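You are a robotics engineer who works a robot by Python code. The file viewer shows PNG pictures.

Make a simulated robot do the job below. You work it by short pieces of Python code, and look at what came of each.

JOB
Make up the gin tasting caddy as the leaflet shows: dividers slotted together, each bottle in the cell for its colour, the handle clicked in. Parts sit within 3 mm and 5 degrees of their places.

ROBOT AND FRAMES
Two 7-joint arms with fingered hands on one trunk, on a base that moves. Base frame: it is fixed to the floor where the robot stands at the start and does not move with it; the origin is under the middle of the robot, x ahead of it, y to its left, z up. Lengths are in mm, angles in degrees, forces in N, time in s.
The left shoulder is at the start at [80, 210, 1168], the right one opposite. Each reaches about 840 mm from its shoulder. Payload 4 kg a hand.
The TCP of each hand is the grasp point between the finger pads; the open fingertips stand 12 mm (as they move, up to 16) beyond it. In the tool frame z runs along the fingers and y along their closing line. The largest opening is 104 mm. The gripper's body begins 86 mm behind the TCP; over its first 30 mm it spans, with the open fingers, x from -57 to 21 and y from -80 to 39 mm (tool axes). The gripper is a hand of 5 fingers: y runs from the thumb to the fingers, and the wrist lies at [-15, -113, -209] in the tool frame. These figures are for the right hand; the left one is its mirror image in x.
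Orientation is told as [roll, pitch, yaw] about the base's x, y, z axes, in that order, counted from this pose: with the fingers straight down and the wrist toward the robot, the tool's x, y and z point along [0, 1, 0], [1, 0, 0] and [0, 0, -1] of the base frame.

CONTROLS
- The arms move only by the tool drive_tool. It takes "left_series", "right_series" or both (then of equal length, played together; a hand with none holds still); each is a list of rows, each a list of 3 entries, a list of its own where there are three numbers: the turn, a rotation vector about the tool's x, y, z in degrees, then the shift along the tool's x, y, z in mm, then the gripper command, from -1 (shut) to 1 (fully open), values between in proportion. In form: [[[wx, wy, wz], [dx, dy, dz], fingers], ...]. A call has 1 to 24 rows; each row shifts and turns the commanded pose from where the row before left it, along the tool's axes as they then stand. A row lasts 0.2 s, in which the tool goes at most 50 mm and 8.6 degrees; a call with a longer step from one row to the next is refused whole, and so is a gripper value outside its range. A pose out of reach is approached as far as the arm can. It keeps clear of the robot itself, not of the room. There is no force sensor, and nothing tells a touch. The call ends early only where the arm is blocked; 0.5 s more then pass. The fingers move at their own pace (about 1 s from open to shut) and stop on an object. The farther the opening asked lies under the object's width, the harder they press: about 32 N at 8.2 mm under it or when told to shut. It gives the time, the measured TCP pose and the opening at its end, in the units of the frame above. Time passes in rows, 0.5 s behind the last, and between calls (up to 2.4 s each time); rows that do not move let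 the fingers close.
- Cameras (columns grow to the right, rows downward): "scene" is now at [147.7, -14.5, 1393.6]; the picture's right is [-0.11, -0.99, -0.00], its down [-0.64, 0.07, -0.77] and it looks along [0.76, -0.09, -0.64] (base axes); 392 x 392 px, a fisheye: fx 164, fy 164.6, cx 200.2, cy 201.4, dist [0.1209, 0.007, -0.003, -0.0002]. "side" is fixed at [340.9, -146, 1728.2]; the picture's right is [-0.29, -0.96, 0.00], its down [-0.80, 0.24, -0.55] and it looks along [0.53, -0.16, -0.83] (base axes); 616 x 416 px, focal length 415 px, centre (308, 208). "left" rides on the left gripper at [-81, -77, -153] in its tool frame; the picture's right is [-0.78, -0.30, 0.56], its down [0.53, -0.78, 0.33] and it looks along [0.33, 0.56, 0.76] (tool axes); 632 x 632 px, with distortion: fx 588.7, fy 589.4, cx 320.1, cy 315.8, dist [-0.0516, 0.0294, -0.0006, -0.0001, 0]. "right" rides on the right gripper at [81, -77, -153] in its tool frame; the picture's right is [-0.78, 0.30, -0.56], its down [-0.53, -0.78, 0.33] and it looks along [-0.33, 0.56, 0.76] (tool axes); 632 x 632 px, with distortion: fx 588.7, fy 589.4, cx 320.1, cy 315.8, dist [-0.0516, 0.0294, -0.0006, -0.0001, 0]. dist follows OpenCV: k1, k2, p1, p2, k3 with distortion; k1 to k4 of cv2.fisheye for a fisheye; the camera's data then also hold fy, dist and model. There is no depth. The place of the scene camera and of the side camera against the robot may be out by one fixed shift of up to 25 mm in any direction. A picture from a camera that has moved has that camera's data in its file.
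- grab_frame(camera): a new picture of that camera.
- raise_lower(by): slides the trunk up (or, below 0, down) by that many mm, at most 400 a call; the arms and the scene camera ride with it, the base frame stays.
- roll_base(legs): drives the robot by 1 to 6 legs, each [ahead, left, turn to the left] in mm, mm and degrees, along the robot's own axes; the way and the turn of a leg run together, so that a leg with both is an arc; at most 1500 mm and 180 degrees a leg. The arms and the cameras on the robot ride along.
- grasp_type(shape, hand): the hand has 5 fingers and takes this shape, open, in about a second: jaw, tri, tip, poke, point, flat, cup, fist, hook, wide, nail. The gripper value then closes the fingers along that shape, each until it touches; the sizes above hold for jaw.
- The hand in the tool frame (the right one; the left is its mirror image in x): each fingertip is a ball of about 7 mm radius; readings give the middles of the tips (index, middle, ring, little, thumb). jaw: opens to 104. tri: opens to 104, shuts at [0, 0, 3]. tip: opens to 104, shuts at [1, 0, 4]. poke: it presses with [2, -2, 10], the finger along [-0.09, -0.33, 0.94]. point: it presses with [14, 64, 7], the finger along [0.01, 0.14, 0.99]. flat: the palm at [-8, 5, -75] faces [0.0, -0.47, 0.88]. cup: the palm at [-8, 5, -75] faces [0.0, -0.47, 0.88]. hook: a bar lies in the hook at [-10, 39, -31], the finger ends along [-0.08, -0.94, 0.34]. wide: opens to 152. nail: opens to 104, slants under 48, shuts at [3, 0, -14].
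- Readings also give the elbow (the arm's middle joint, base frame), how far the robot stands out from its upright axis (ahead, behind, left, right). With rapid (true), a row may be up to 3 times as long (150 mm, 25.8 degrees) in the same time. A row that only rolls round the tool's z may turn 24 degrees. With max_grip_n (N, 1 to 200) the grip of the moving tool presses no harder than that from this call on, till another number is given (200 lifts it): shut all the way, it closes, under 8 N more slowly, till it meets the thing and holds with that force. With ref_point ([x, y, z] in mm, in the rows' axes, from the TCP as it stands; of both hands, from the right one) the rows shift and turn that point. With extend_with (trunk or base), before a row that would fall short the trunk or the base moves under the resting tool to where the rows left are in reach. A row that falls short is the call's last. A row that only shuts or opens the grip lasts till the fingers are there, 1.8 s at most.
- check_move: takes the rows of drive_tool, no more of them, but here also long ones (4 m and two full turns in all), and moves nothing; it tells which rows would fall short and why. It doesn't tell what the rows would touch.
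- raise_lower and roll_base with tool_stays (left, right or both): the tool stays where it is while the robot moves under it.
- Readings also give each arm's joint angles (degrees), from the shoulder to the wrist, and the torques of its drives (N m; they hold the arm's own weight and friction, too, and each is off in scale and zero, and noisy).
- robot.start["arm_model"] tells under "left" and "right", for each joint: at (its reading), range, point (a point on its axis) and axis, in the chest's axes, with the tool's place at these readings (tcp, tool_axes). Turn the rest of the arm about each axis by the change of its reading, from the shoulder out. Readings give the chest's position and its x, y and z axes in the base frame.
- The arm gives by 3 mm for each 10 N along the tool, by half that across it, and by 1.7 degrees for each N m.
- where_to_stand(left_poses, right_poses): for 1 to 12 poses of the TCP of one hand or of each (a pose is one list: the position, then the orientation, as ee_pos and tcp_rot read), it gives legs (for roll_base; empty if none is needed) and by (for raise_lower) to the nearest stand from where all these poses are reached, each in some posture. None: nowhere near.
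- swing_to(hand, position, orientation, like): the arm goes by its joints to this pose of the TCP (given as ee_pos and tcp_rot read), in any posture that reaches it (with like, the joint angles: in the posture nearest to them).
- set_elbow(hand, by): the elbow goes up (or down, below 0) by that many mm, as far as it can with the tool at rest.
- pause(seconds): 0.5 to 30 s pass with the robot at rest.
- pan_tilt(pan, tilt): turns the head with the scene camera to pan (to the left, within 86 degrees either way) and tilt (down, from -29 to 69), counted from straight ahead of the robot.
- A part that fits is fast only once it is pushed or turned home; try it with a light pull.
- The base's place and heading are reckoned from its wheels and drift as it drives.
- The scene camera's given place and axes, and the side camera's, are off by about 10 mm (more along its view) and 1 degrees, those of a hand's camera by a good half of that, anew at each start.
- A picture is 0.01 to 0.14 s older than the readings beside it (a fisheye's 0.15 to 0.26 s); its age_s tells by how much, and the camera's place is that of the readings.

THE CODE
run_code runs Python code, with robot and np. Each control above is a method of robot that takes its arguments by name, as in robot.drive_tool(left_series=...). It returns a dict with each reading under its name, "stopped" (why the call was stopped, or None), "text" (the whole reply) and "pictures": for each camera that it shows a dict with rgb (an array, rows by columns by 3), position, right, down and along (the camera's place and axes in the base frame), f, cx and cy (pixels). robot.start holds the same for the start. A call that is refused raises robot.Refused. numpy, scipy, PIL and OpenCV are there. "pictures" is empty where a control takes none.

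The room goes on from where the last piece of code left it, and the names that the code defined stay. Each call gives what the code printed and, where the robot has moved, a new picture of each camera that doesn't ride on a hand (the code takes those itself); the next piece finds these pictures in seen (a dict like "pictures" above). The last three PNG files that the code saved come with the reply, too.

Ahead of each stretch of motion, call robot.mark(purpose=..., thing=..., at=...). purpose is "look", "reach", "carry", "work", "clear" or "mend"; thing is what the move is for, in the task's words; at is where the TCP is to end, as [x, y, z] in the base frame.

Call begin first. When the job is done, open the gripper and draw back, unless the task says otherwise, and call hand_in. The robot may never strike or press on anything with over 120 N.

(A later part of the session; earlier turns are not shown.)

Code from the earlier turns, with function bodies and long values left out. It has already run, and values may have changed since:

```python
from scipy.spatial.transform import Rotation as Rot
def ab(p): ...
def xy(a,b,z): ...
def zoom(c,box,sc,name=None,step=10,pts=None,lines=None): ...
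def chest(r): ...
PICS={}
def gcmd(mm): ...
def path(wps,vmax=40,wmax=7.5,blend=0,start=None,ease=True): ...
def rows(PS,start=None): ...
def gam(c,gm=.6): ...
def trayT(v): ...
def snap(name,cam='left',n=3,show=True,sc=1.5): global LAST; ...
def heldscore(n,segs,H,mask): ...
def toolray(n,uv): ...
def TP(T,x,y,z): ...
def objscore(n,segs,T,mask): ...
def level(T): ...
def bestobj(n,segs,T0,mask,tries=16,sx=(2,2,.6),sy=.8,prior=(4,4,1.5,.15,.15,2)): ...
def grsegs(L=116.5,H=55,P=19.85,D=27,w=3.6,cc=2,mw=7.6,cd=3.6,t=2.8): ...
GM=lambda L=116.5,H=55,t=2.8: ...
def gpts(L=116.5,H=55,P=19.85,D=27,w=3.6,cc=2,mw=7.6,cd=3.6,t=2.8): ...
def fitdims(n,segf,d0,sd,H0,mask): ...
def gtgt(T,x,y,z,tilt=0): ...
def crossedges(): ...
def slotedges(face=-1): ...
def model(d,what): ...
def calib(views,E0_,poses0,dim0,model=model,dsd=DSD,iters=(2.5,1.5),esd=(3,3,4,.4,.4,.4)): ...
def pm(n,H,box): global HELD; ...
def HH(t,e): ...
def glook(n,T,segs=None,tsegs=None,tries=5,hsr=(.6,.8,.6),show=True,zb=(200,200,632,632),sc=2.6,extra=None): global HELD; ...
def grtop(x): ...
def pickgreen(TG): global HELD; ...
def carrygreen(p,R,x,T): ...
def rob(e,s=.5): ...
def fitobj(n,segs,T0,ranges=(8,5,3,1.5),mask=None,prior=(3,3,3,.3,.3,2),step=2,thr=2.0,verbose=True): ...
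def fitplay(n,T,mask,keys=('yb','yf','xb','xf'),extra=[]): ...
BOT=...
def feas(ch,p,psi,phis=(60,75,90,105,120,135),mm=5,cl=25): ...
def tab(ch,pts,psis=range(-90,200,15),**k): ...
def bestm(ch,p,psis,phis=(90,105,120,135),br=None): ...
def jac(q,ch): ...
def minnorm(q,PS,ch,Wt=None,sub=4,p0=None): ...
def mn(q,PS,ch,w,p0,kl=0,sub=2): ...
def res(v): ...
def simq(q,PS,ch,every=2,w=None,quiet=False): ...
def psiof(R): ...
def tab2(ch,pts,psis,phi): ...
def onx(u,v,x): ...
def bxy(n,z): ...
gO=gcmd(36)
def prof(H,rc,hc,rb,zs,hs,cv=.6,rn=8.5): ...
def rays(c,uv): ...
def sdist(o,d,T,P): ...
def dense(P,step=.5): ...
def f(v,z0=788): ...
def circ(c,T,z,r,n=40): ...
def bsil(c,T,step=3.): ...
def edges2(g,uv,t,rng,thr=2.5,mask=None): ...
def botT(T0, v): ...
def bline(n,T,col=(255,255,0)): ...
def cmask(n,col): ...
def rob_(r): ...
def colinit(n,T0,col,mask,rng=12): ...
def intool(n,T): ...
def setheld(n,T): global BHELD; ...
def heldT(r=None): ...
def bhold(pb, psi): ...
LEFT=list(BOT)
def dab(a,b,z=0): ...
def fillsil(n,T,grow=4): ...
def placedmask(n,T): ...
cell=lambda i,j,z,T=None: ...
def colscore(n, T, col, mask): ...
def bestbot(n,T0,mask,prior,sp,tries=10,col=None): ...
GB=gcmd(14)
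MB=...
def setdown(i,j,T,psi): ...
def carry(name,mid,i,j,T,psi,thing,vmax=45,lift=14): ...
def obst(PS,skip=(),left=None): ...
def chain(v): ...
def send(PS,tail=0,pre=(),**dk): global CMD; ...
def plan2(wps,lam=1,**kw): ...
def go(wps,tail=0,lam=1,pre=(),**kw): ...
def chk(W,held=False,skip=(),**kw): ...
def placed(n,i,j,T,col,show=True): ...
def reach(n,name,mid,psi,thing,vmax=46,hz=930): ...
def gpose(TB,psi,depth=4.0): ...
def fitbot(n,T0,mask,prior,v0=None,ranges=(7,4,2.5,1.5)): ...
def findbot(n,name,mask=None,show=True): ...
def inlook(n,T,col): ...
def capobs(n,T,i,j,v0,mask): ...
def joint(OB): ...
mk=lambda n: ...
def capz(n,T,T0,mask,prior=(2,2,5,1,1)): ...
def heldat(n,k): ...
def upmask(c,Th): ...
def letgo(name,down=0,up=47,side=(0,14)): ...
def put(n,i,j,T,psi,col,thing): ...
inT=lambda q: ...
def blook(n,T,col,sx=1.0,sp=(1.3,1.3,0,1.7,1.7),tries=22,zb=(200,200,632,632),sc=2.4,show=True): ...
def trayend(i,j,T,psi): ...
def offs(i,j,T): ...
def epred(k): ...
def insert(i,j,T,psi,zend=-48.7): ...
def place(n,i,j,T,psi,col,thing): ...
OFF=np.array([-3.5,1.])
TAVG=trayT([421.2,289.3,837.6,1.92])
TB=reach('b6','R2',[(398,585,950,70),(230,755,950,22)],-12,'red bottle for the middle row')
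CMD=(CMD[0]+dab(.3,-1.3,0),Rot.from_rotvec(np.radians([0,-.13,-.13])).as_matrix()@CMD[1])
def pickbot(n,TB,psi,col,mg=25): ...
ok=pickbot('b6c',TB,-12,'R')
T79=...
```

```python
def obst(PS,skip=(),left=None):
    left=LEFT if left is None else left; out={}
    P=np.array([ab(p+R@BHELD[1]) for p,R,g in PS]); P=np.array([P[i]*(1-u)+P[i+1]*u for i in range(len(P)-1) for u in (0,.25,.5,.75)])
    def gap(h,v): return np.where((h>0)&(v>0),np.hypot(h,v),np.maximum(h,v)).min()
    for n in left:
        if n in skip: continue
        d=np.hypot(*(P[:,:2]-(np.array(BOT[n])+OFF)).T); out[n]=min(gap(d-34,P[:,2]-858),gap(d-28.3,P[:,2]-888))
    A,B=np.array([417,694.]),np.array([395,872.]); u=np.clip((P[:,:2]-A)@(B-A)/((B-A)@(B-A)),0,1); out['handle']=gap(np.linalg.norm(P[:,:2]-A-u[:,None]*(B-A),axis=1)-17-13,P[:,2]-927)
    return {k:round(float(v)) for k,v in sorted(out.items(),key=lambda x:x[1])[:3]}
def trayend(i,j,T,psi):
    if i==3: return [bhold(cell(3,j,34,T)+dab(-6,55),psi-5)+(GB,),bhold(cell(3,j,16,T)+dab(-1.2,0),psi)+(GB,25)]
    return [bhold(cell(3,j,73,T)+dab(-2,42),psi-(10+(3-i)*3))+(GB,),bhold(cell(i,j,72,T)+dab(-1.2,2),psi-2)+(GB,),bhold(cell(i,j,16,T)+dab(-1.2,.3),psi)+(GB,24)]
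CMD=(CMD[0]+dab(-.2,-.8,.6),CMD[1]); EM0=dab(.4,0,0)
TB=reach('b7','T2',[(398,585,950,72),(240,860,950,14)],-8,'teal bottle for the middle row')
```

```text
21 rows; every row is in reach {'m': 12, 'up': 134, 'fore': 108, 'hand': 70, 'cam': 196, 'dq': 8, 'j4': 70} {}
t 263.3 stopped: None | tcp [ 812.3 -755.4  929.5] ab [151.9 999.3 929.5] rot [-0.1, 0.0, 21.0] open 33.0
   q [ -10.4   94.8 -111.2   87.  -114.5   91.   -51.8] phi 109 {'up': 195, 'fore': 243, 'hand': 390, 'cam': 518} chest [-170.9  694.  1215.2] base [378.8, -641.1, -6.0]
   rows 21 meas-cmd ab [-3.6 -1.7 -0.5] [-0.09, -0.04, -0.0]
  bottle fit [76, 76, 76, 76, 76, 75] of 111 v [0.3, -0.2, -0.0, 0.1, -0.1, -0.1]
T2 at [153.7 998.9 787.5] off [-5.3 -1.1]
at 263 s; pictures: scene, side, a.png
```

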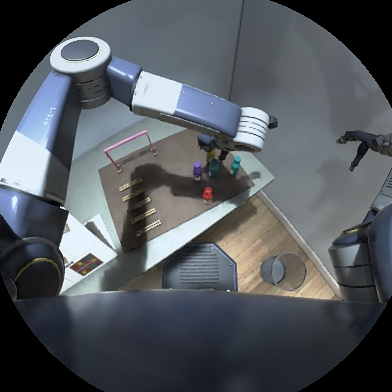

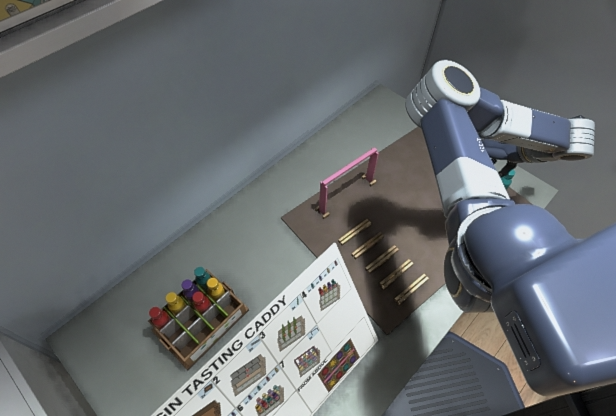

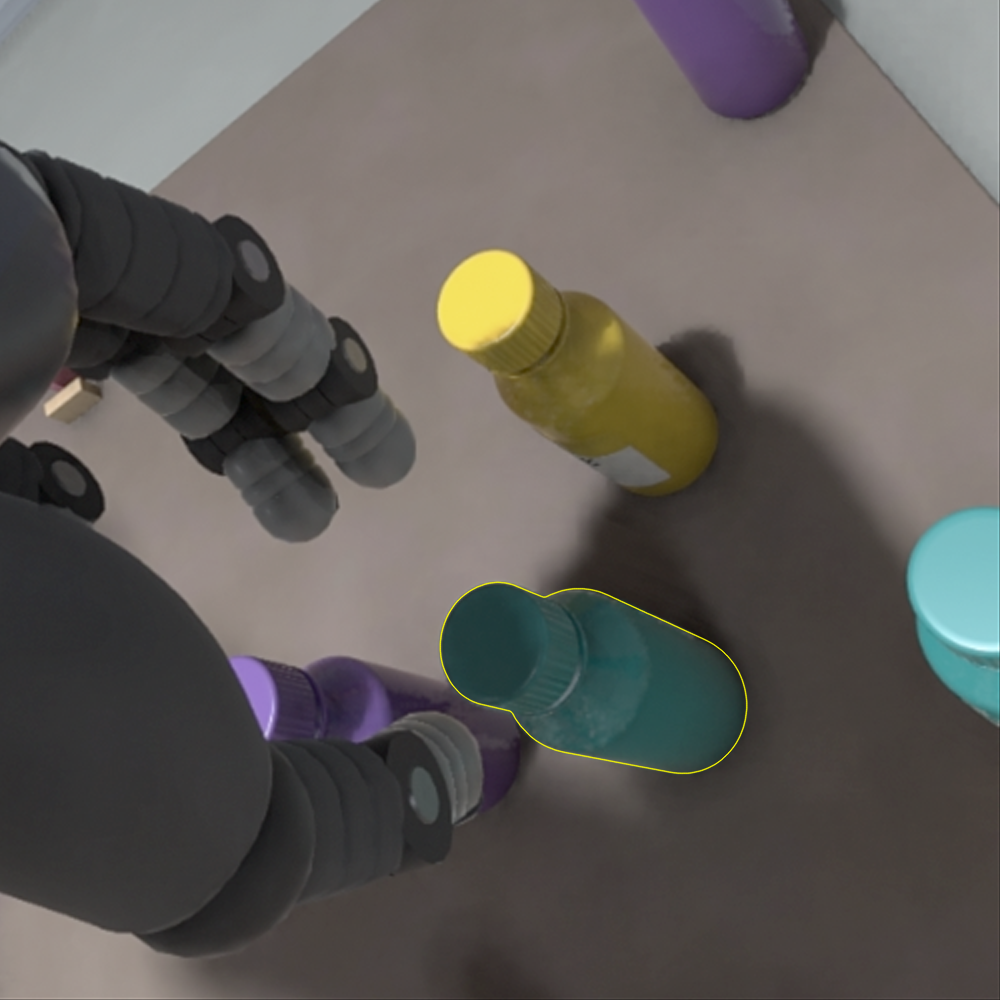

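```python
NEW={}
for n_,nm in (('b7','Y2'),('b6','P3'),('b6','R3')):
    NEW[nm]=ab(findbot(n_,nm)[1])[:2]
NEW['T2']=ab(TB[1])[:2]; NEW['T3']=np.array(BOT['T3'])+[-5.5,-1.5]; NEW['P2']=np.array(BOT['P2'])+[-5.5,2]
BOT.update({k:tuple(v) for k,v in NEW.items()}); OFF=np.zeros(2); print(NEW)
ok=pickbot('b7c',TB,-8,'T')
def carry(name,mid,i,j,T,psi,thing,vmax=45,lift=14,dry=False,up=22):
    p,R=CMD; W=[(p+[0,0,up],R,GB,lift)]+[bhold(xy(a,b,z),s)+(GB,) for a,b,z,s in mid]+trayend(i,j,T,psi)
    kw=dict(blend=.5,vmax=vmax,wmax=8.3,tail=1)
    if not chk(W,True,(name,),**kw) or dry: return False
    robot.mark(purpose='carry',thing=thing,at=[float(v) for v in bhold(cell(i,j,-45,T),psi)[0]])
    go(W,**kw); LEFT.remove(name); return True
print(ok); carry('T2',[(172,996,885,-2),(215,935,912,10),(388,605,895,66)],1,1,TAVG,125,'teal bottle, middle row',vmax=48,lift=18,dry=True)
```

```text
bottle fit [85, 85, 85, 85, 85, 84] of 113 v [0.9, 0.6, -0.0, 0.1, -0.0, -0.1]
Y2 at [ 214.9 1033.6  787.5] off [-5.1  1.6]
  bottle fit [77, 77, 76, 76, 76, 75] of 119 v [0.1, 0.4, 0.1, -0.0, 0.3, -0.1]
P3 at [177.3 941.7 787.7] off [-2.7 -1.3]
  bottle fit [73, 73, 73, 72, 72, 72] of 96 v [0.2, -0.2, 0.0, -0.1, 0.3, -0.1]
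R3 at [ 78.2 915.  787.5] off [-3.8 -1. ]
{'Y2': array([ 214.9, 1033.6]), 'P3': array([177.3, 941.7]), 'R3': array([ 78.2, 915. ]), 'T2': array([153.7, 998.9]), 'T3': array([ 112.5, 1069.5]), 'P2': array([ 287.5, 1116. ])}
t 264.5 stopped: None | tcp [ 812.4 -753.3  883.6] ab [153.  997.5 883.6] rot [0.0, 0.1, 21.0] open 31.2
   q [ -11.9   88.9 -116.    84.1 -119.    86.8  -48.9] phi 109 {'up': 193, 'fore': 237, 'hand': 384, 'cam': 509} chest [-170.5  695.  1223.3] base [378.8, -641.1, -6.0]
   rows 4 meas-cmd ab [-1.  -0.7  0.4] [-0.04, 0.09, 0.0]
t 265.8 stopped: None | tcp [ 812.3 -753.3  883.6] ab [152.9 997.5 883.6] rot [-0.1, 0.1, 21.0] open 17.7
   q [ -11.8   88.9 -116.    84.1 -119.    86.8  -48.9] phi 109 {'up': 193, 'fore': 237, 'hand': 384, 'cam': 509} chest [-170.5  695.  1223.3] base [378.8, -641.1, -6.0]
   rows 1 meas-cmd ab [-1.1 -0.8  0.4] [-0.13, 0.06, 0.0]
  tips [[-9.3, 15.7, 4.7], [7.5, 15.4, 2.8], [0.0, -14.3, 2.3]]
  bottle fit [76, 76, 76, 75, 75, 75, 75, 75] of 128 v [1.2, 0.6, 0.0, 0.1, 1.8, 0.0]
  in tool [-0.8  2.7 -4.2] [ 0.8  0.1 95.5]
True
25 rows; TOO LONG {'m': 13, 'up': 180, 'fore': 135, 'hand': 68, 'cam': 204, 'dq': 8, 'j4': 60} {'P3': 9, 'Y2': 27, 'handle': 37}
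at 266 s; pictures: scene, side, b.png
```

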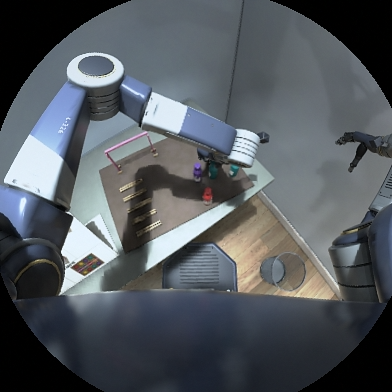

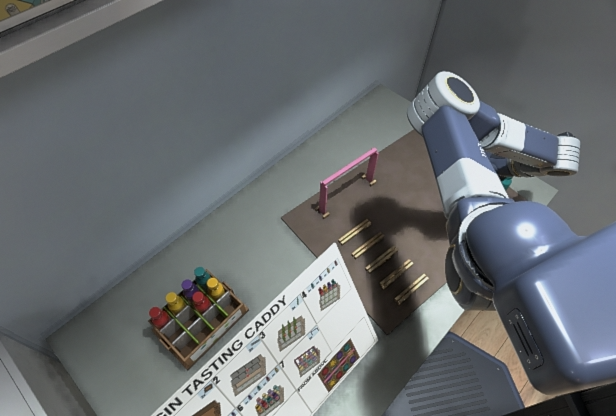

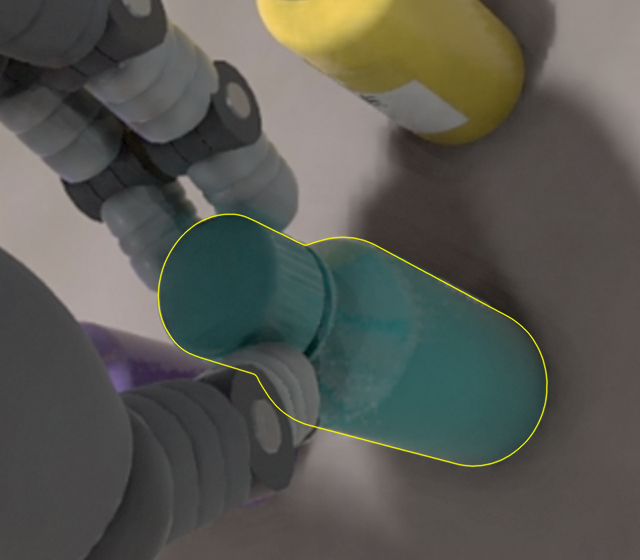

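```python
def carry2(name,top,mid,i,j,T,psi,thing,vmax=46):
    global CMD,LAST
    p,R=CMD; W1=[(p+[0,0,20],R,GB,14),bhold(xy(*top[:3]),top[3])+(GB,38)]; PS1=plan2(W1,blend=.4)
    W2=[bhold(xy(a,b,z),s)+(GB,) for a,b,z,s in mid]+trayend(i,j,T,psi); PS2=path(W2,start=PS1[-1][:2],blend=.5,vmax=vmax,wmax=8.3)
    q1,w=simq(LAST['left_joint angles'],PS1+PS2,chest(LAST),quiet=True); ob=obst(PS1+PS2,(name,)); print(len(PS1),len(PS2),w,ob)
    if len(PS2)>23 or min(ob.values())<14 or w['m']<=0 or min(w['up'],w['fore'],w['hand'])<35: return False
    robot.mark(purpose='carry',thing=thing,at=[float(v) for v in bhold(cell(i,j,-45,T),psi)[0]])
    send(PS1)
    txt=robot.check_move(left_series=rows(PS2,CMD))['text'].split('\n')[0]
    if 'every row is in reach' not in txt: print(txt); return False
    send(PS2,1); LEFT.remove(name); return True
if carry2('T2',(160,996,908,2),[(300,730,908,45),(392,595,905,70)],1,1,TAVG,125,'teal bottle, middle row'):
    T81=blook('b7h',TAVG,'T')
```

```text
6 21 {'m': 11, 'up': 177, 'fore': 133, 'hand': 72, 'cam': 209, 'dq': 8, 'j4': 60} {'P3': 20, 'Y2': 35, 'handle': 46}
t 267.5 stopped: None | tcp [ 814.5 -750.  1006.2] ab [ 156.4  995.7 1006.2] rot [-0.6, -1.5, 31.0] open 17.1
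   q [ -11.1  102.  -105.7   85.7 -105.9  100.9  -48.4] phi 110 {'up': 213, 'fore': 274, 'hand': 398, 'cam': 535} chest [-170.5  695.  1223.3] base [378.8, -641.1, -6.0]
   rows 6 meas-cmd ab [-1.   0.3  2.7] [0.28, 0.17, -0.0]
t 272.9 stopped: None | tcp [693.5  11.7 950.3] ab [419.9 270.8 950.3] rot [-0.9, -1.4, 153.7] open 16.9
   q [  84.5   96.3 -116.8   61.   -99.    96.3  -44.9] phi 116 {'up': 162, 'fore': 122, 'hand': 104, 'cam': 238} chest [-170.2  691.9 1222.9] base [378.8, -641.1, -6.0]
   rows 22 meas-cmd ab [-0.3 -1.3  1.2] [-0.07, -0.07, -0.31]
  bottle fit [103, 103, 103, 102, 102, 102, 102, 101] of 129 v [1.0, 0.2, 0.0, 0.6, 0.3, -0.0]
  bottle fit [102, 102, 102, 102, 101, 101] of 129 v [0.0, 0.0, 0.0, -0.0, 0.0, -0.0]
[229, 227, 226, 226, 226, 225, 225, 225] at [421.7 288.9 838.8] [0.0, 0.0, 1.93]
  bottom [-20.8  -0.9  16.6] cap [-19.7  -0.9 116.4] in tool [-1.4  1.8 -4.3] [-0.4  0.2 95.5]
  tips [[-10.3, 14.7, 3.1], [9.0, 13.9, 2.8], [-0.1, -15.8, 3.4]]
at 273 s; pictures: scene, side, a.png
```

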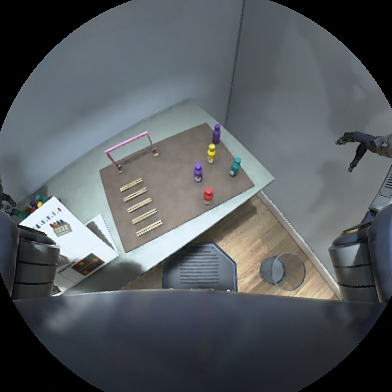

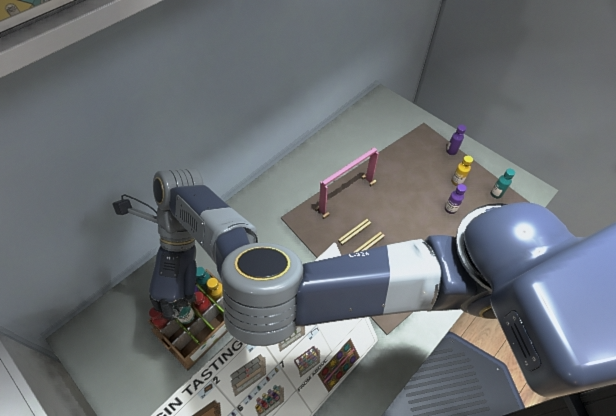

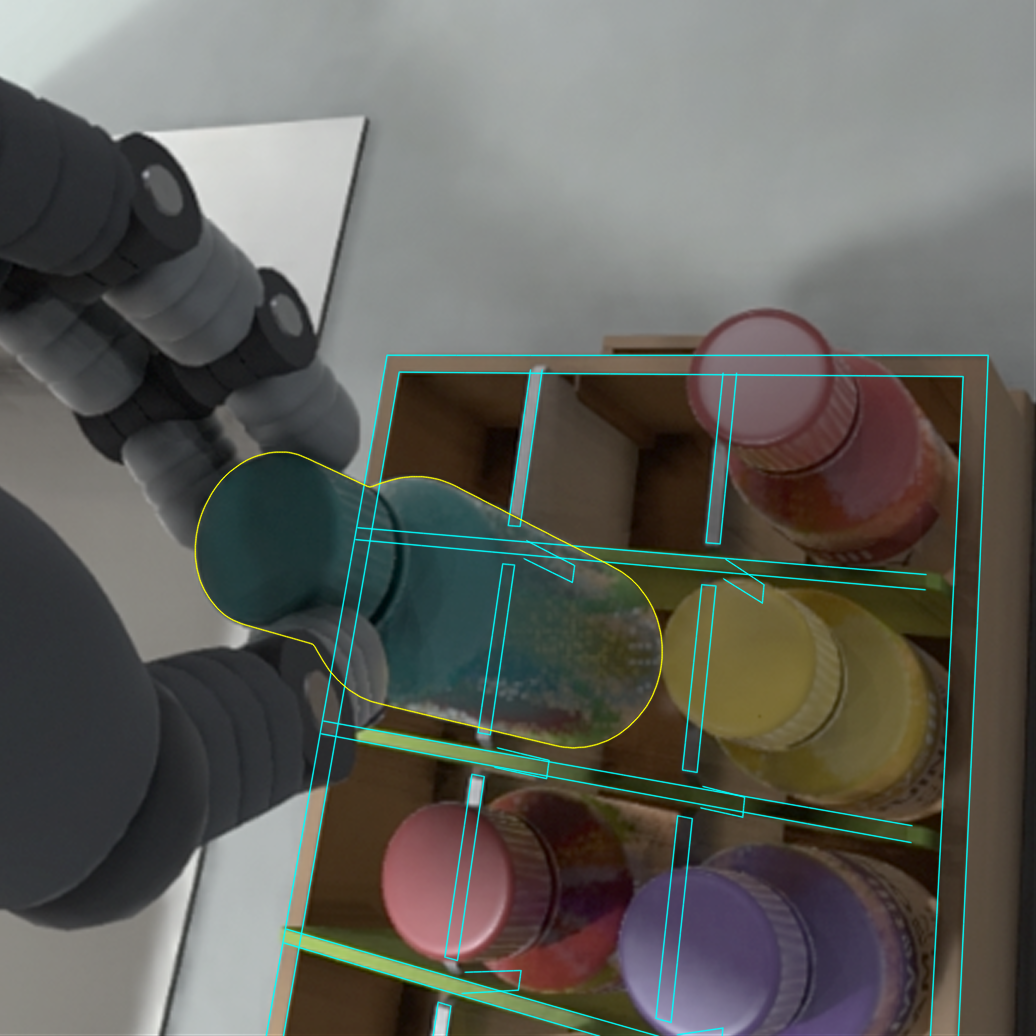

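```python
T82=place('b7',1,1,T81,125,'T','teal bottle, middle row')
```

```text
t 275.2 stopped: None | tcp [691.9  11.7 886.8] ab [418.5 270.  886.8] rot [-0.7, -0.9, 154.3] open 17.0
   q [  82.7   89.  -119.9   56.2 -101.4   91.   -43.2] phi 116 {'up': 124, 'fore': 81, 'hand': 121, 'cam': 234} chest [-169.4  693.1 1223.3] base [378.8, -641.1, -6.0]
   rows 9 meas-cmd ab [-2.  -1.2  1.2] [0.13, -0.08, 0.29]
   camera reading differs by [0.4 1.  1.6]
[122, 120, 120, 120, 119, 70, 56, 32] at [421.4 288.  838.1] [-0.0, 0.0, 1.86]
  expected bottom [-20.6  -1.5 -46. ] shift in grip [-0.4, 0.0, 0.1, -0.0, 0.4, -0.0] score 50 of 78
  tips [[-8.5, 15.6, 3.6], [9.0, 13.9, 2.8], [-0.5, -14.7, 2.9]] [-0.37, 12.91, 1.9, -0.97, -0.07, 0.41, 0.01]
  torques before [-0.35, 14.89, 2.48, -1.14, -0.8, 0.68, 0.11]
t 277.3 stopped: None | tcp [700.4  -1.1 933.5] ab [419.7 285.3 933.5] rot [-0.6, -0.8, 154.3] open 37.3
   q [  83.6   94.7 -117.5   61.3  -98.6   95.6  -42.5] phi 116 {'up': 153, 'fore': 113, 'hand': 107, 'cam': 237} chest [-168.9  692.9 1223.2] base [378.8, -641.1, -6.0]
   rows 6 meas-cmd ab [-0.8  0.1  0.9] [-0.01, -0.13, 0.29]
   camera reading differs by [-0.3  1.5  0.1]
[203, 203, 203, 203, 202, 202, 200, 137] at [422.1 289.1 838.5] [0.0, 0.0, 2.01]
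  cell (2, 0) off [ 1.6 -1.4]
  cell (1, 0) off [0.9 0. ]
  cell (0, 0) off [-1.2 -0.2]
  cell (1, 1) off [-1.1 -1.1]
at 277 s; pictures: scene, side, b.png, a.png
```

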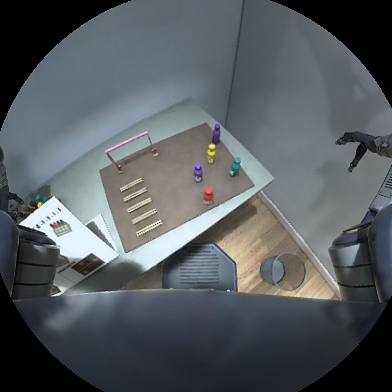

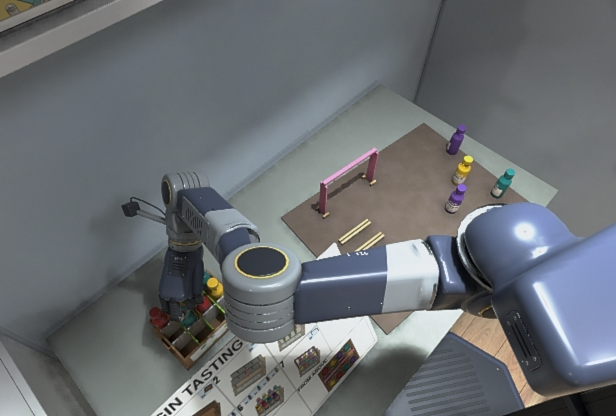

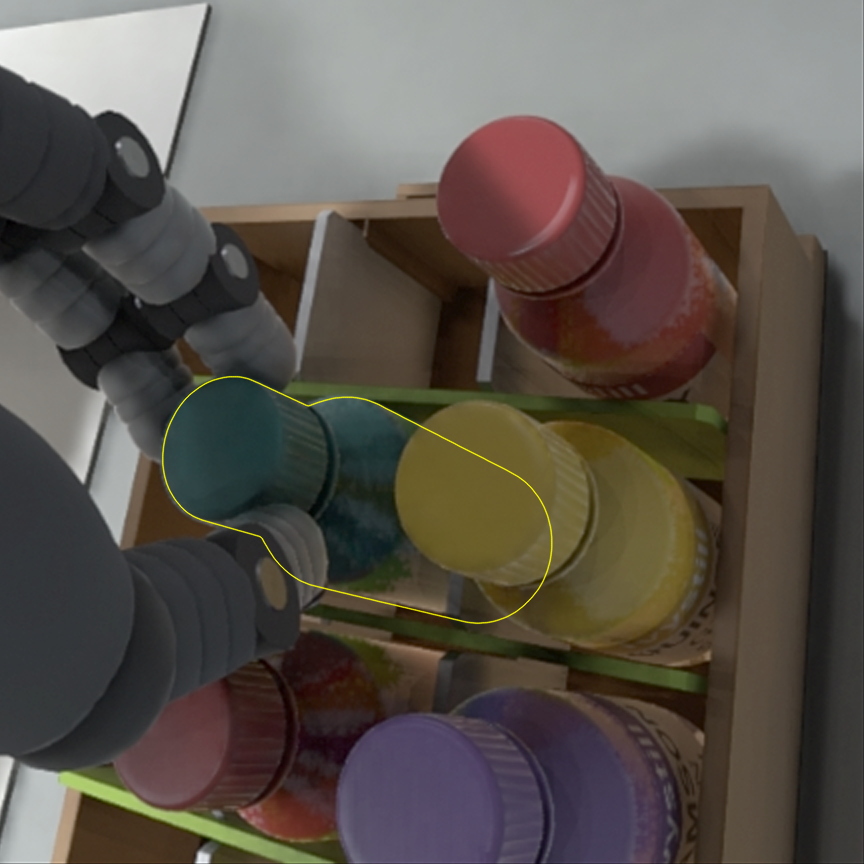

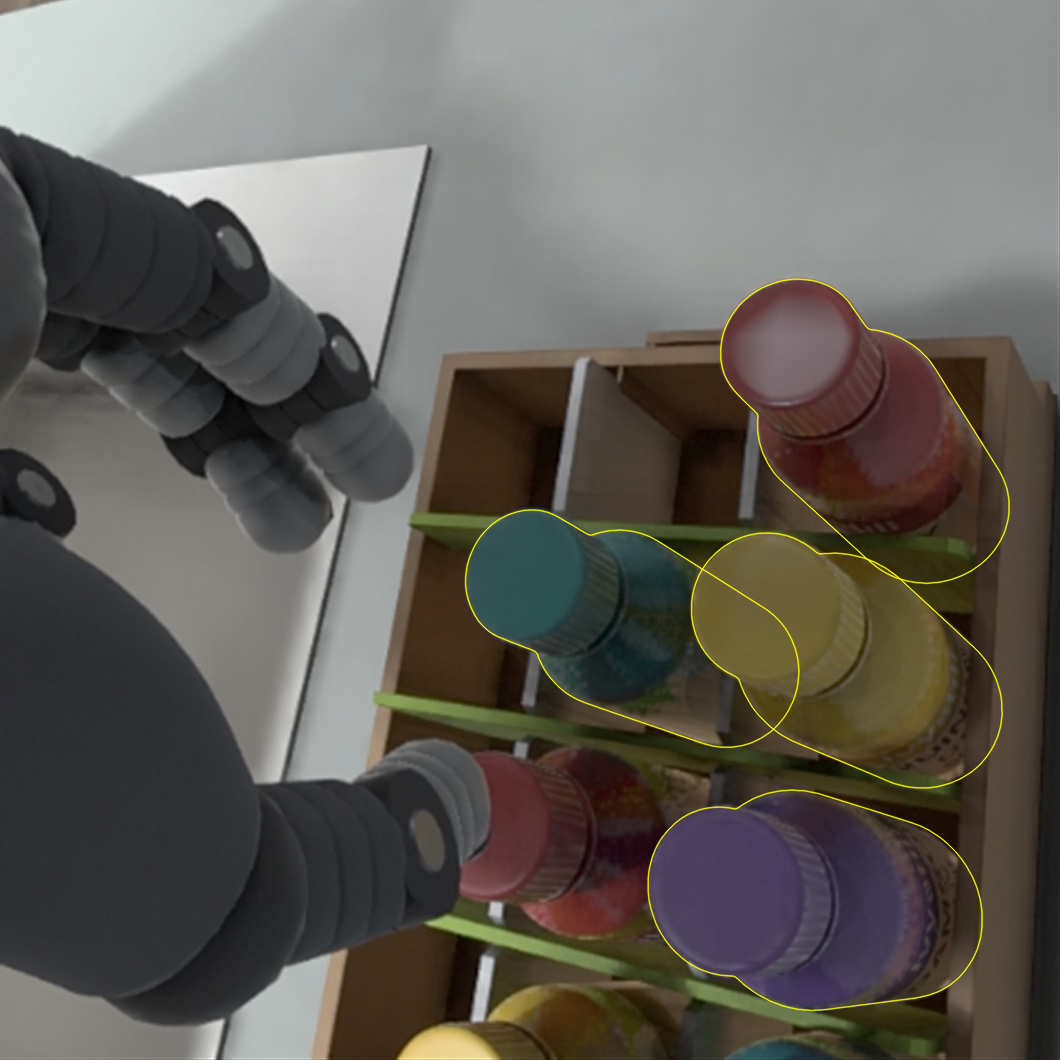

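```python
EM0=dab(-.4,-.5,0); TAVG=trayT([421.4,289.0,837.9,1.93])
TB=reach('b8','P3',[(398,585,950,72),(240,840,950,18)],3,'purple bottle for the middle row')
```

```text
19 rows; every row is in reach {'m': 12, 'up': 135, 'fore': 107, 'hand': 70, 'cam': 194, 'dq': 9, 'j4': 67} {}
t 282.0 stopped: None | tcp [ 804.7 -694.8  929.9] ab [174.6 942.6 929.9] rot [0.2, -0.2, 32.1] open 37.3
   q [  -3.2   94.  -111.3   94.7 -113.    95.9  -41.6] phi 108 {'up': 185, 'fore': 224, 'hand': 334, 'cam': 468} chest [-170.5  693.6 1223.4] base [378.8, -641.1, -6.0]
   rows 19 meas-cmd ab [-2.7  0.9 -0.1] [0.28, -0.06, 0.1]
   camera reading differs by [1.7 0.1 0.3]
  bottle fit [77, 77, 76, 76, 76, 76] of 113 v [0.3, 0.1, -0.0, 0.2, 0.1, -0.0]
P3 at [176.2 941.8 787.5] off [-1.1  0.1]
at 282 s; pictures: scene, side, a.png
```

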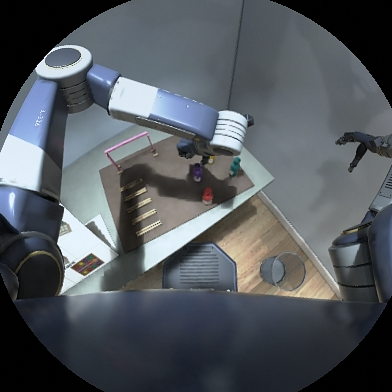

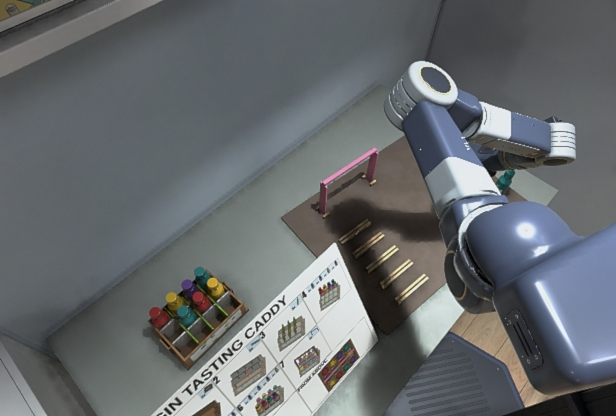

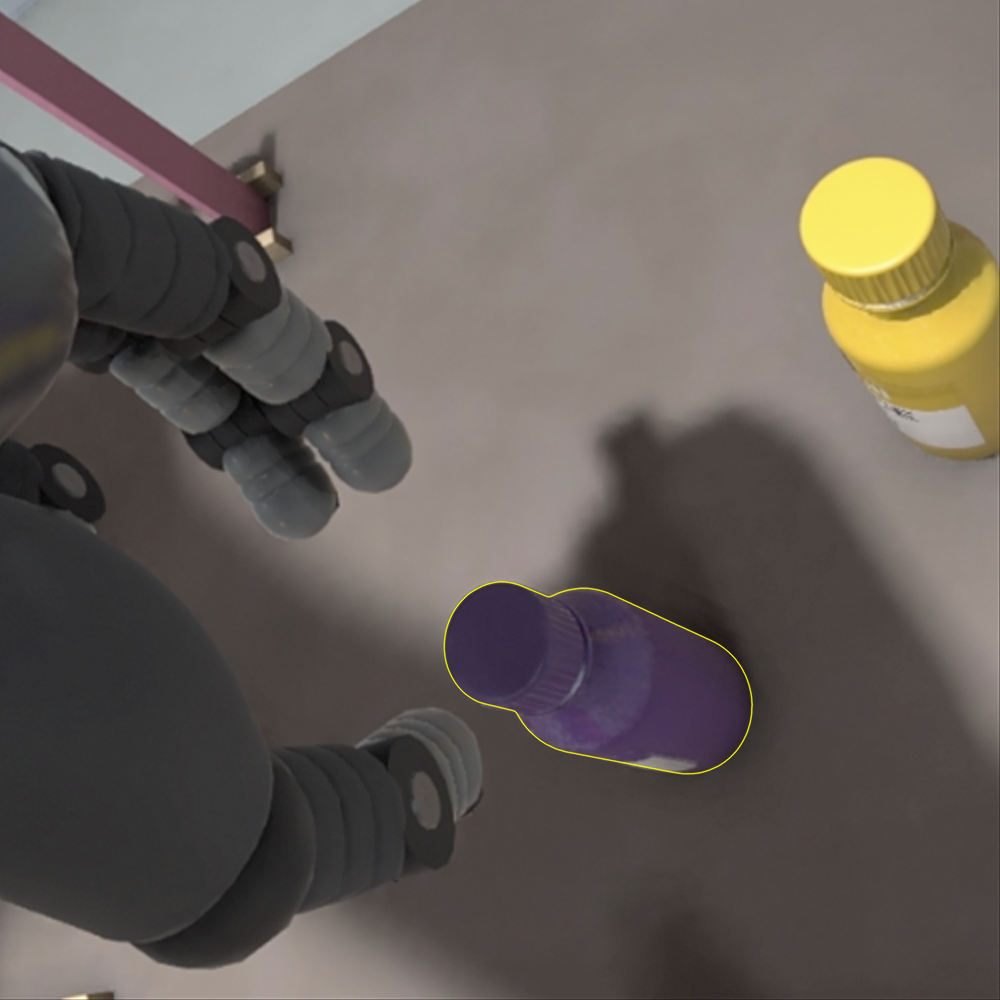

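```python
ok=pickbot('b8c',TB,3,'P')
if ok and carry('P3',[(250,820,855,24),(390,600,888,68)],0,1,TAVG,125,'purple bottle, middle row',vmax=48.5,lift=16):
    T83=blook('b8h',TAVG,'P',sx=.8)
```

```text
t 283.3 stopped: None | tcp [ 802.4 -691.8  883.7] ab [174.  938.9 883.7] rot [0.2, -0.2, 32.1] open 31.9
   q [  -4.7   88.7 -116.2   92.  -117.3   92.1  -38.9] phi 108 {'up': 177, 'fore': 212, 'hand': 328, 'cam': 460} chest [-170.5  693.8 1223.4] base [378.8, -641.1, -6.0]
   rows 4 meas-cmd ab [-1.9 -1.8  0.5] [0.28, -0.06, 0.1]
t 284.8 stopped: None | tcp [ 802.3 -691.8  883.8] ab [173.9 938.8 883.8] rot [0.2, -0.2, 32.1] open 17.5
   q [  -4.7   88.7 -116.2   92.  -117.3   92.1  -38.9] phi 108 {'up': 177, 'fore': 212, 'hand': 328, 'cam': 460} chest [-170.6  693.8 1223.4] base [378.8, -641.1, -6.0]
   rows 1 meas-cmd ab [-1.9 -1.8  0.6] [0.28, -0.06, 0.1]
  tips [[-9.0, 13.8, 3.9], [9.6, 12.9, 3.0], [0.3, -16.0, 2.0]]
   camera reading differs by [ 3.1 -1.9 -0.1]
  bottle fit [79, 78, 78, 78, 78, 78, 77, 77] of 128 v [-1.0, -0.1, 0.0, 0.2, 0.3, 0.1]
  in tool [-1.4  0.4 -4.3] [-0.6 -0.1 95.5]
23 rows; every row is in reach {'m': 13, 'up': 164, 'fore': 130, 'hand': 67, 'cam': 203, 'dq': 8, 'j4': 55} {'handle': 43, 'Y2': 66, 'R3': 67}
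t 290.5 stopped: None | tcp [668.3  46.1 949.3] ab [414.5 228.5 949.3] rot [-0.4, -0.1, 153.8] open 16.3
   q [  88.2   94.4 -114.2   56.  -102.4   94.5  -52.2] phi 114 {'up': 157, 'fore': 114, 'hand': 99, 'cam': 233} chest [-169.8  692.  1223.2] base [378.8, -641.1, -6.0]
   rows 23 meas-cmd ab [-2.8 -1.9 -0.1] [-0.15, -0.17, -0.2]
   camera reading differs by [ 1.7 -0.3 -0.2]
  bottle fit [79, 78, 78, 78, 77, 76, 74, 58] of 126 v [0.9, 0.4, -0.0, -1.1, 0.3, -0.1]
  bottle fit [79, 79, 78, 78, 78, 45] of 126 v [-0.0, 0.0, -0.0, -0.0, -0.0, -0.1]
[118, 117, 117, 117, 117, 116, 116, 116] at [421.5 289.6 837.4] [0.0, 0.0, 2.01]
  bottom [-60.2  -3.4  16.3] cap [-61.9  -2.2 116.1] in tool [-2.3 -0.2 -4.3] [ 0.4 -1.1 95.5]
  tips [[-7.8, 13.8, 4.0], [8.0, 11.7, 2.7], [-0.8, -17.0, 3.7]]
at 291 s; pictures: scene, side, b.png, a.png
```

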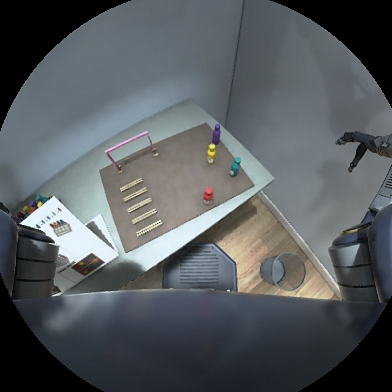

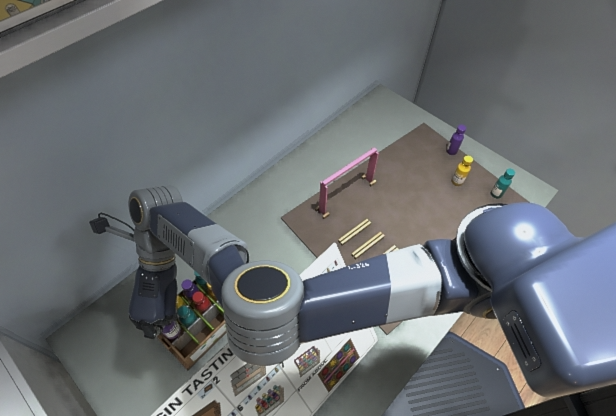

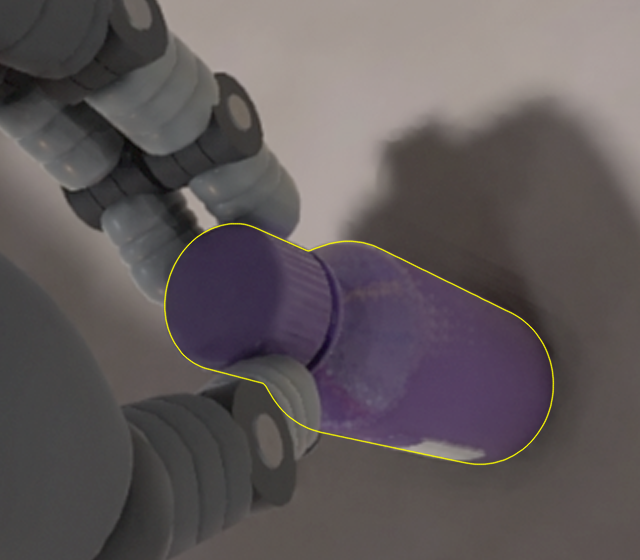

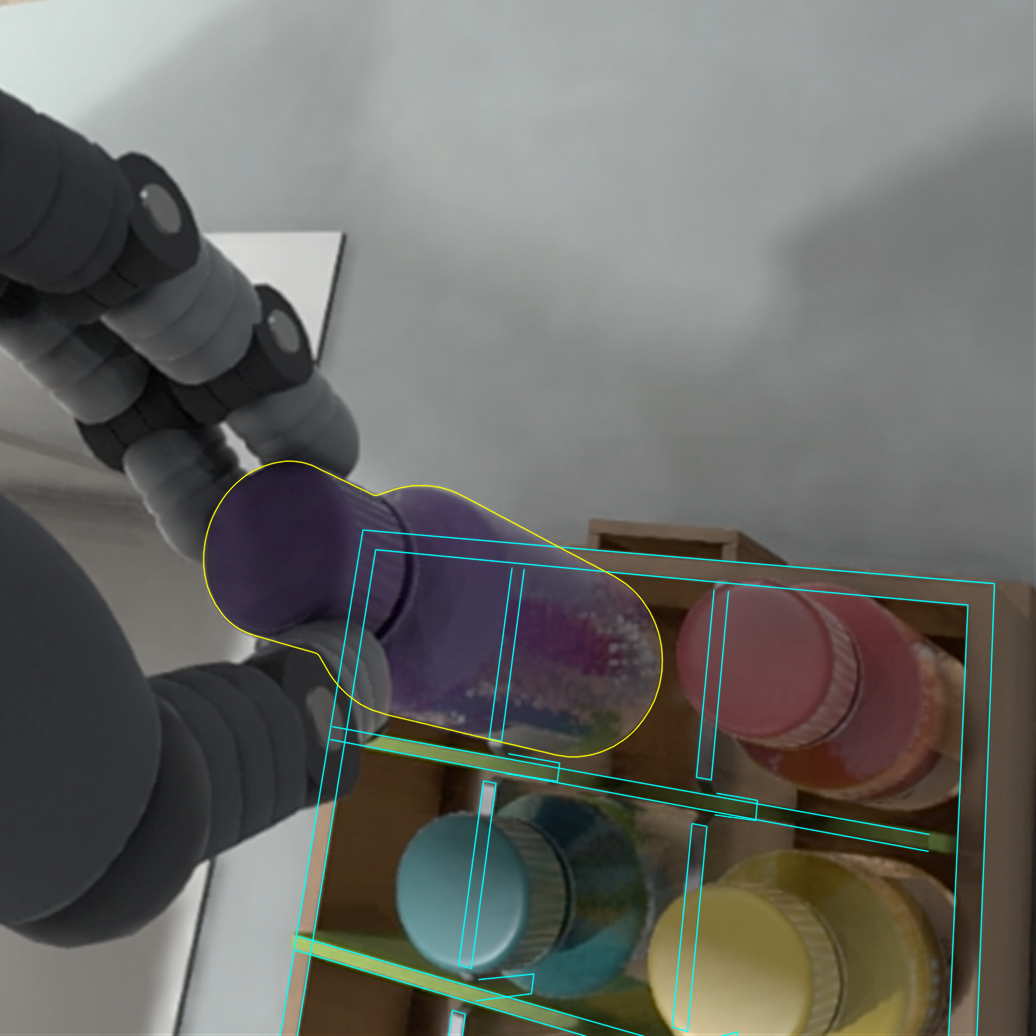

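```python
CMD=(CMD[0]+dab(-1.2,-.9,.3),CMD[1]); EM0=dab(0,0,0)
T84=place('b8',0,1,T83,125,'P','purple bottle, middle row')
```

```text
t 291.4 stopped: None | tcp [673.1  44.8 946.1] ab [418.1 232.  946.1] rot [-1.4, -0.4, 153.8] open 16.3
   q [  87.8   94.1 -114.6   56.5 -103.    94.1  -50.7] phi 114 {'up': 155, 'fore': 112, 'hand': 101, 'cam': 233} chest [-169.8  692.  1223.2] base [378.8, -641.1, -6.0]
   rows 2 meas-cmd ab [ 0.3  1.  -0.2] [-0.2, -0.06, -0.21]
  bottle fit [78, 78, 78, 77, 77, 77, 77, 70] of 125 v [0.1, 0.0, -0.0, -0.3, 0.3, -0.0]
  bottle fit [79, 78, 78, 78, 78, 67] of 125 v [0.0, 0.0, -0.0, -0.0, 0.0, 0.0]
[101, 100, 99, 99, 99, 98, 98, 98] at [421.8 289.6 838.1] [0.0, 0.0, 1.99]
  bottom [-58.6  -0.4  12.8] cap [-59.1   0.4 112.6] in tool [-2.5 -0.3 -4.2] [ 0.9 -1.1 95.5]
  tips [[-7.8, 13.8, 4.0], [8.0, 11.7, 2.7], [-0.8, -17.0, 3.7]]
t 293.6 stopped: None | tcp [671.1  46.5 887.2] ab [417.1 229.5 887.2] rot [-2.3, -0.3, 153.9] open 16.4
   q [  86.2   87.5 -117.6   52.9 -105.8   88.4  -48.2] phi 114 {'up': 122, 'fore': 71, 'hand': 117, 'cam': 228} chest [-170.6  692.4 1223.2] base [378.8, -641.1, -6.0]
   rows 9 meas-cmd ab [-0.2 -1.   2.3] [0.23, -0.25, -0.11]
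   camera reading differs by [1.6 0.7 0.9]
[55, 54, 21, 21, 20, 19, 17, 17] at [421.9 288.3 838.2] [-0.0, -0.0, 1.98]
  expected bottom [-59.8   0.9 -46. ] shift in grip [-0.3, -0.3, 0.1, -0.1, 0.6, 0.2] score 41 of 76
  tips [[-7.8, 13.8, 4.0], [8.0, 11.7, 2.7], [-0.8, -17.0, 3.7]] [-0.62, 12.87, 1.81, -0.96, -0.15, 0.36, 0.0]
  torques before [-0.64, 15.47, 2.71, -1.9, -0.86, 0.63, 0.06]
t 295.7 stopped: None | tcp [678.4  34.2 930.6] ab [417.6 243.8 930.6] rot [-1.9, -0.3, 153.7] open 37.5
   q [  87.6   92.  -114.2   58.3 -104.8   93.6  -47.5] phi 112 {'up': 146, 'fore': 100, 'hand': 103, 'cam': 230} chest [-170.2  692.4 1224.8] base [378.8, -641.1, -6.0]
   rows 6 meas-cmd ab [ 0.2 -0.7 -1.3] [-0.13, -0.07, -0.31]
   camera reading differs by [2.  0.1 0.2]
[90, 90, 89, 72, 72, 72, 67, 42] at [422.2 289.9 837.1] [0.0, -0.0, 1.89]
  cell (1, 0) off [0.9 0.1]
  cell (0, 0) off [-1.2 -0.3]
  cell (0, 1) off [0.1 0.9]
at 296 s; pictures: scene, side, b.png, a.png
```

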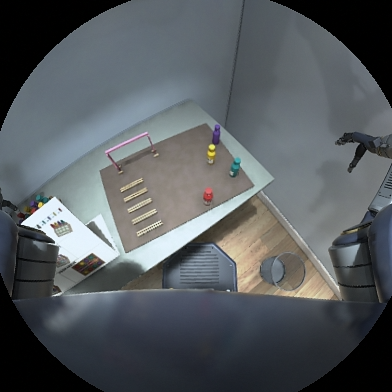

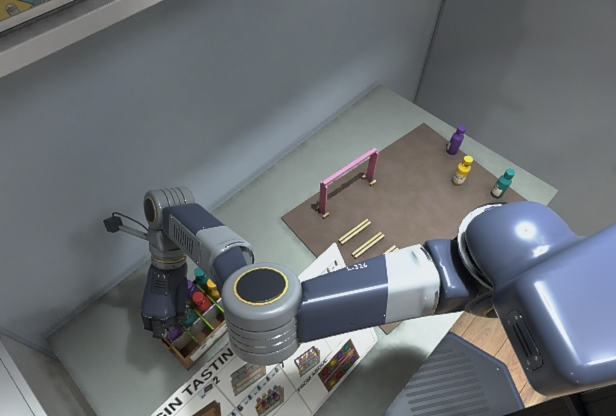

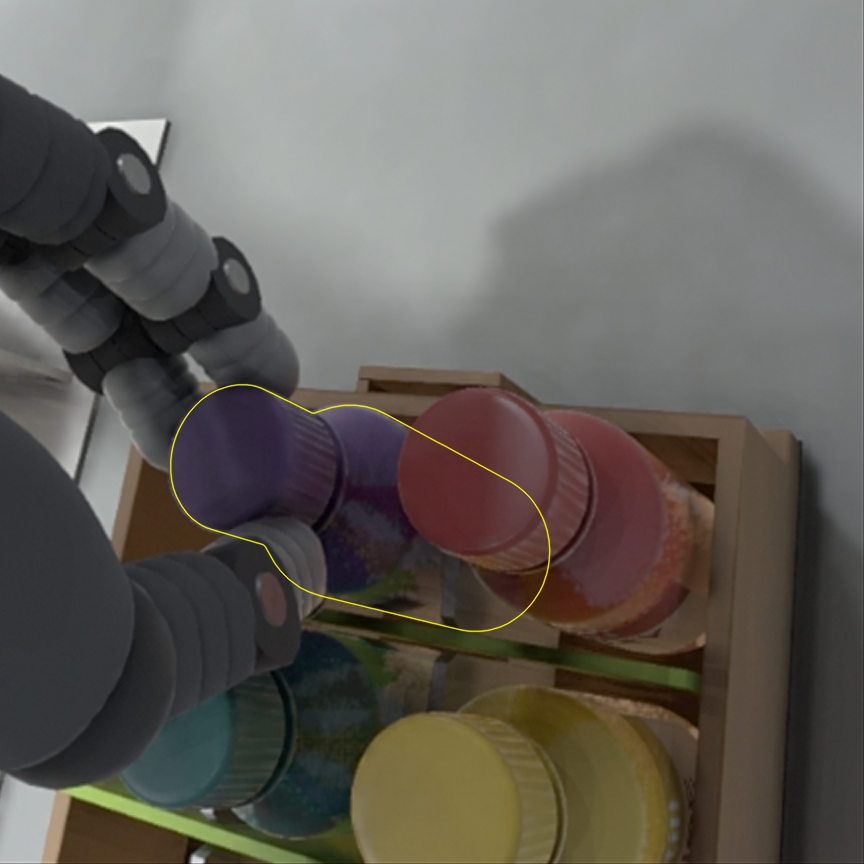

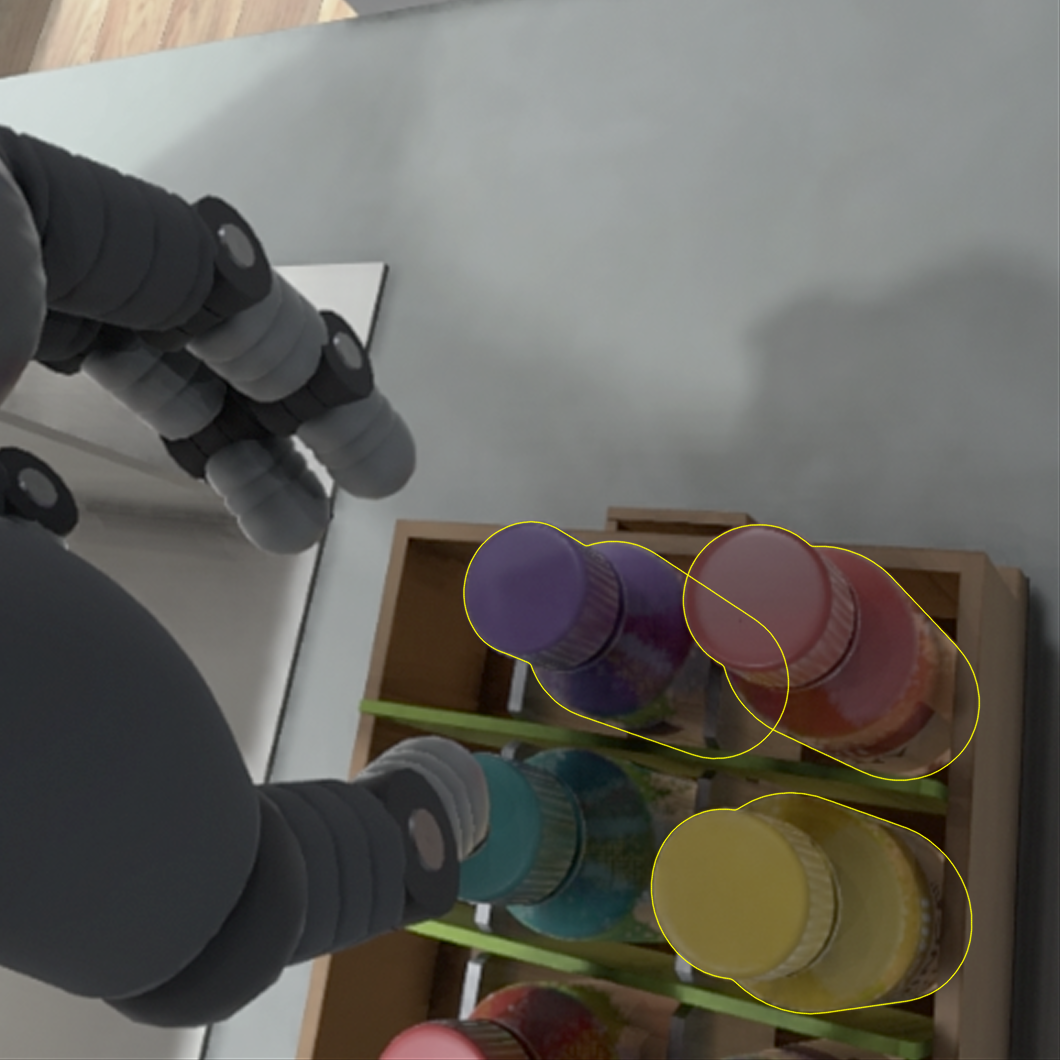

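```python
def trayend(i,j,T,psi):
    k=14 if j==2 else 0
    if i==3: return [bhold(cell(3,j,36,T)+dab(-4+k*.4,60),psi-6)+(GB,),bhold(cell(3,j,16,T)+dab(-.8,0),psi)+(GB,25)]
    return [bhold(cell(3,j,73,T)+dab(-2+k,42),psi-(10+(3-i)*3))+(GB,),bhold(cell(i,j,72,T)+dab(-.8,2),psi-2)+(GB,),bhold(cell(i,j,16,T)+dab(-.8,0),psi)+(GB,24)]
TAVG=trayT([421.6,289.2,837.8,1.94])
TB=reach('b9','P2',[(402,585,955,70),(330,900,958,12)],-18,'purple bottle for the front row',vmax=48)
```

```text
24 rows; every row is in reach {'m': 14, 'up': 131, 'fore': 103, 'hand': 70, 'cam': 191, 'dq': 10, 'j4': 46} {}
t 301.6 stopped: None | tcp [ 988.7 -793.2  930.8] ab [ 287.8 1117.9  930.8] rot [-0.1, -0.1, 10.8] open 37.5
   q [ -13.3   87.8 -107.1   47.5 -118.5   70.7  -91.6] phi 105 {'up': 193, 'fore': 236, 'hand': 482, 'cam': 594} chest [-169.9  695.2 1223.8] base [378.8, -641.1, -6.0]
   rows 24 meas-cmd ab [0.3 1.9 0.8] [-0.08, -0.12, -0.2]
  bottle fit [76, 76, 76, 76, 75, 75] of 114 v [0.2, 0.4, -0.0, -0.1, -0.1, -0.1]
P2 at [ 288.2 1119.5  787.5] off [0.7 3.5]
at 302 s; pictures: scene, side, a.png
```

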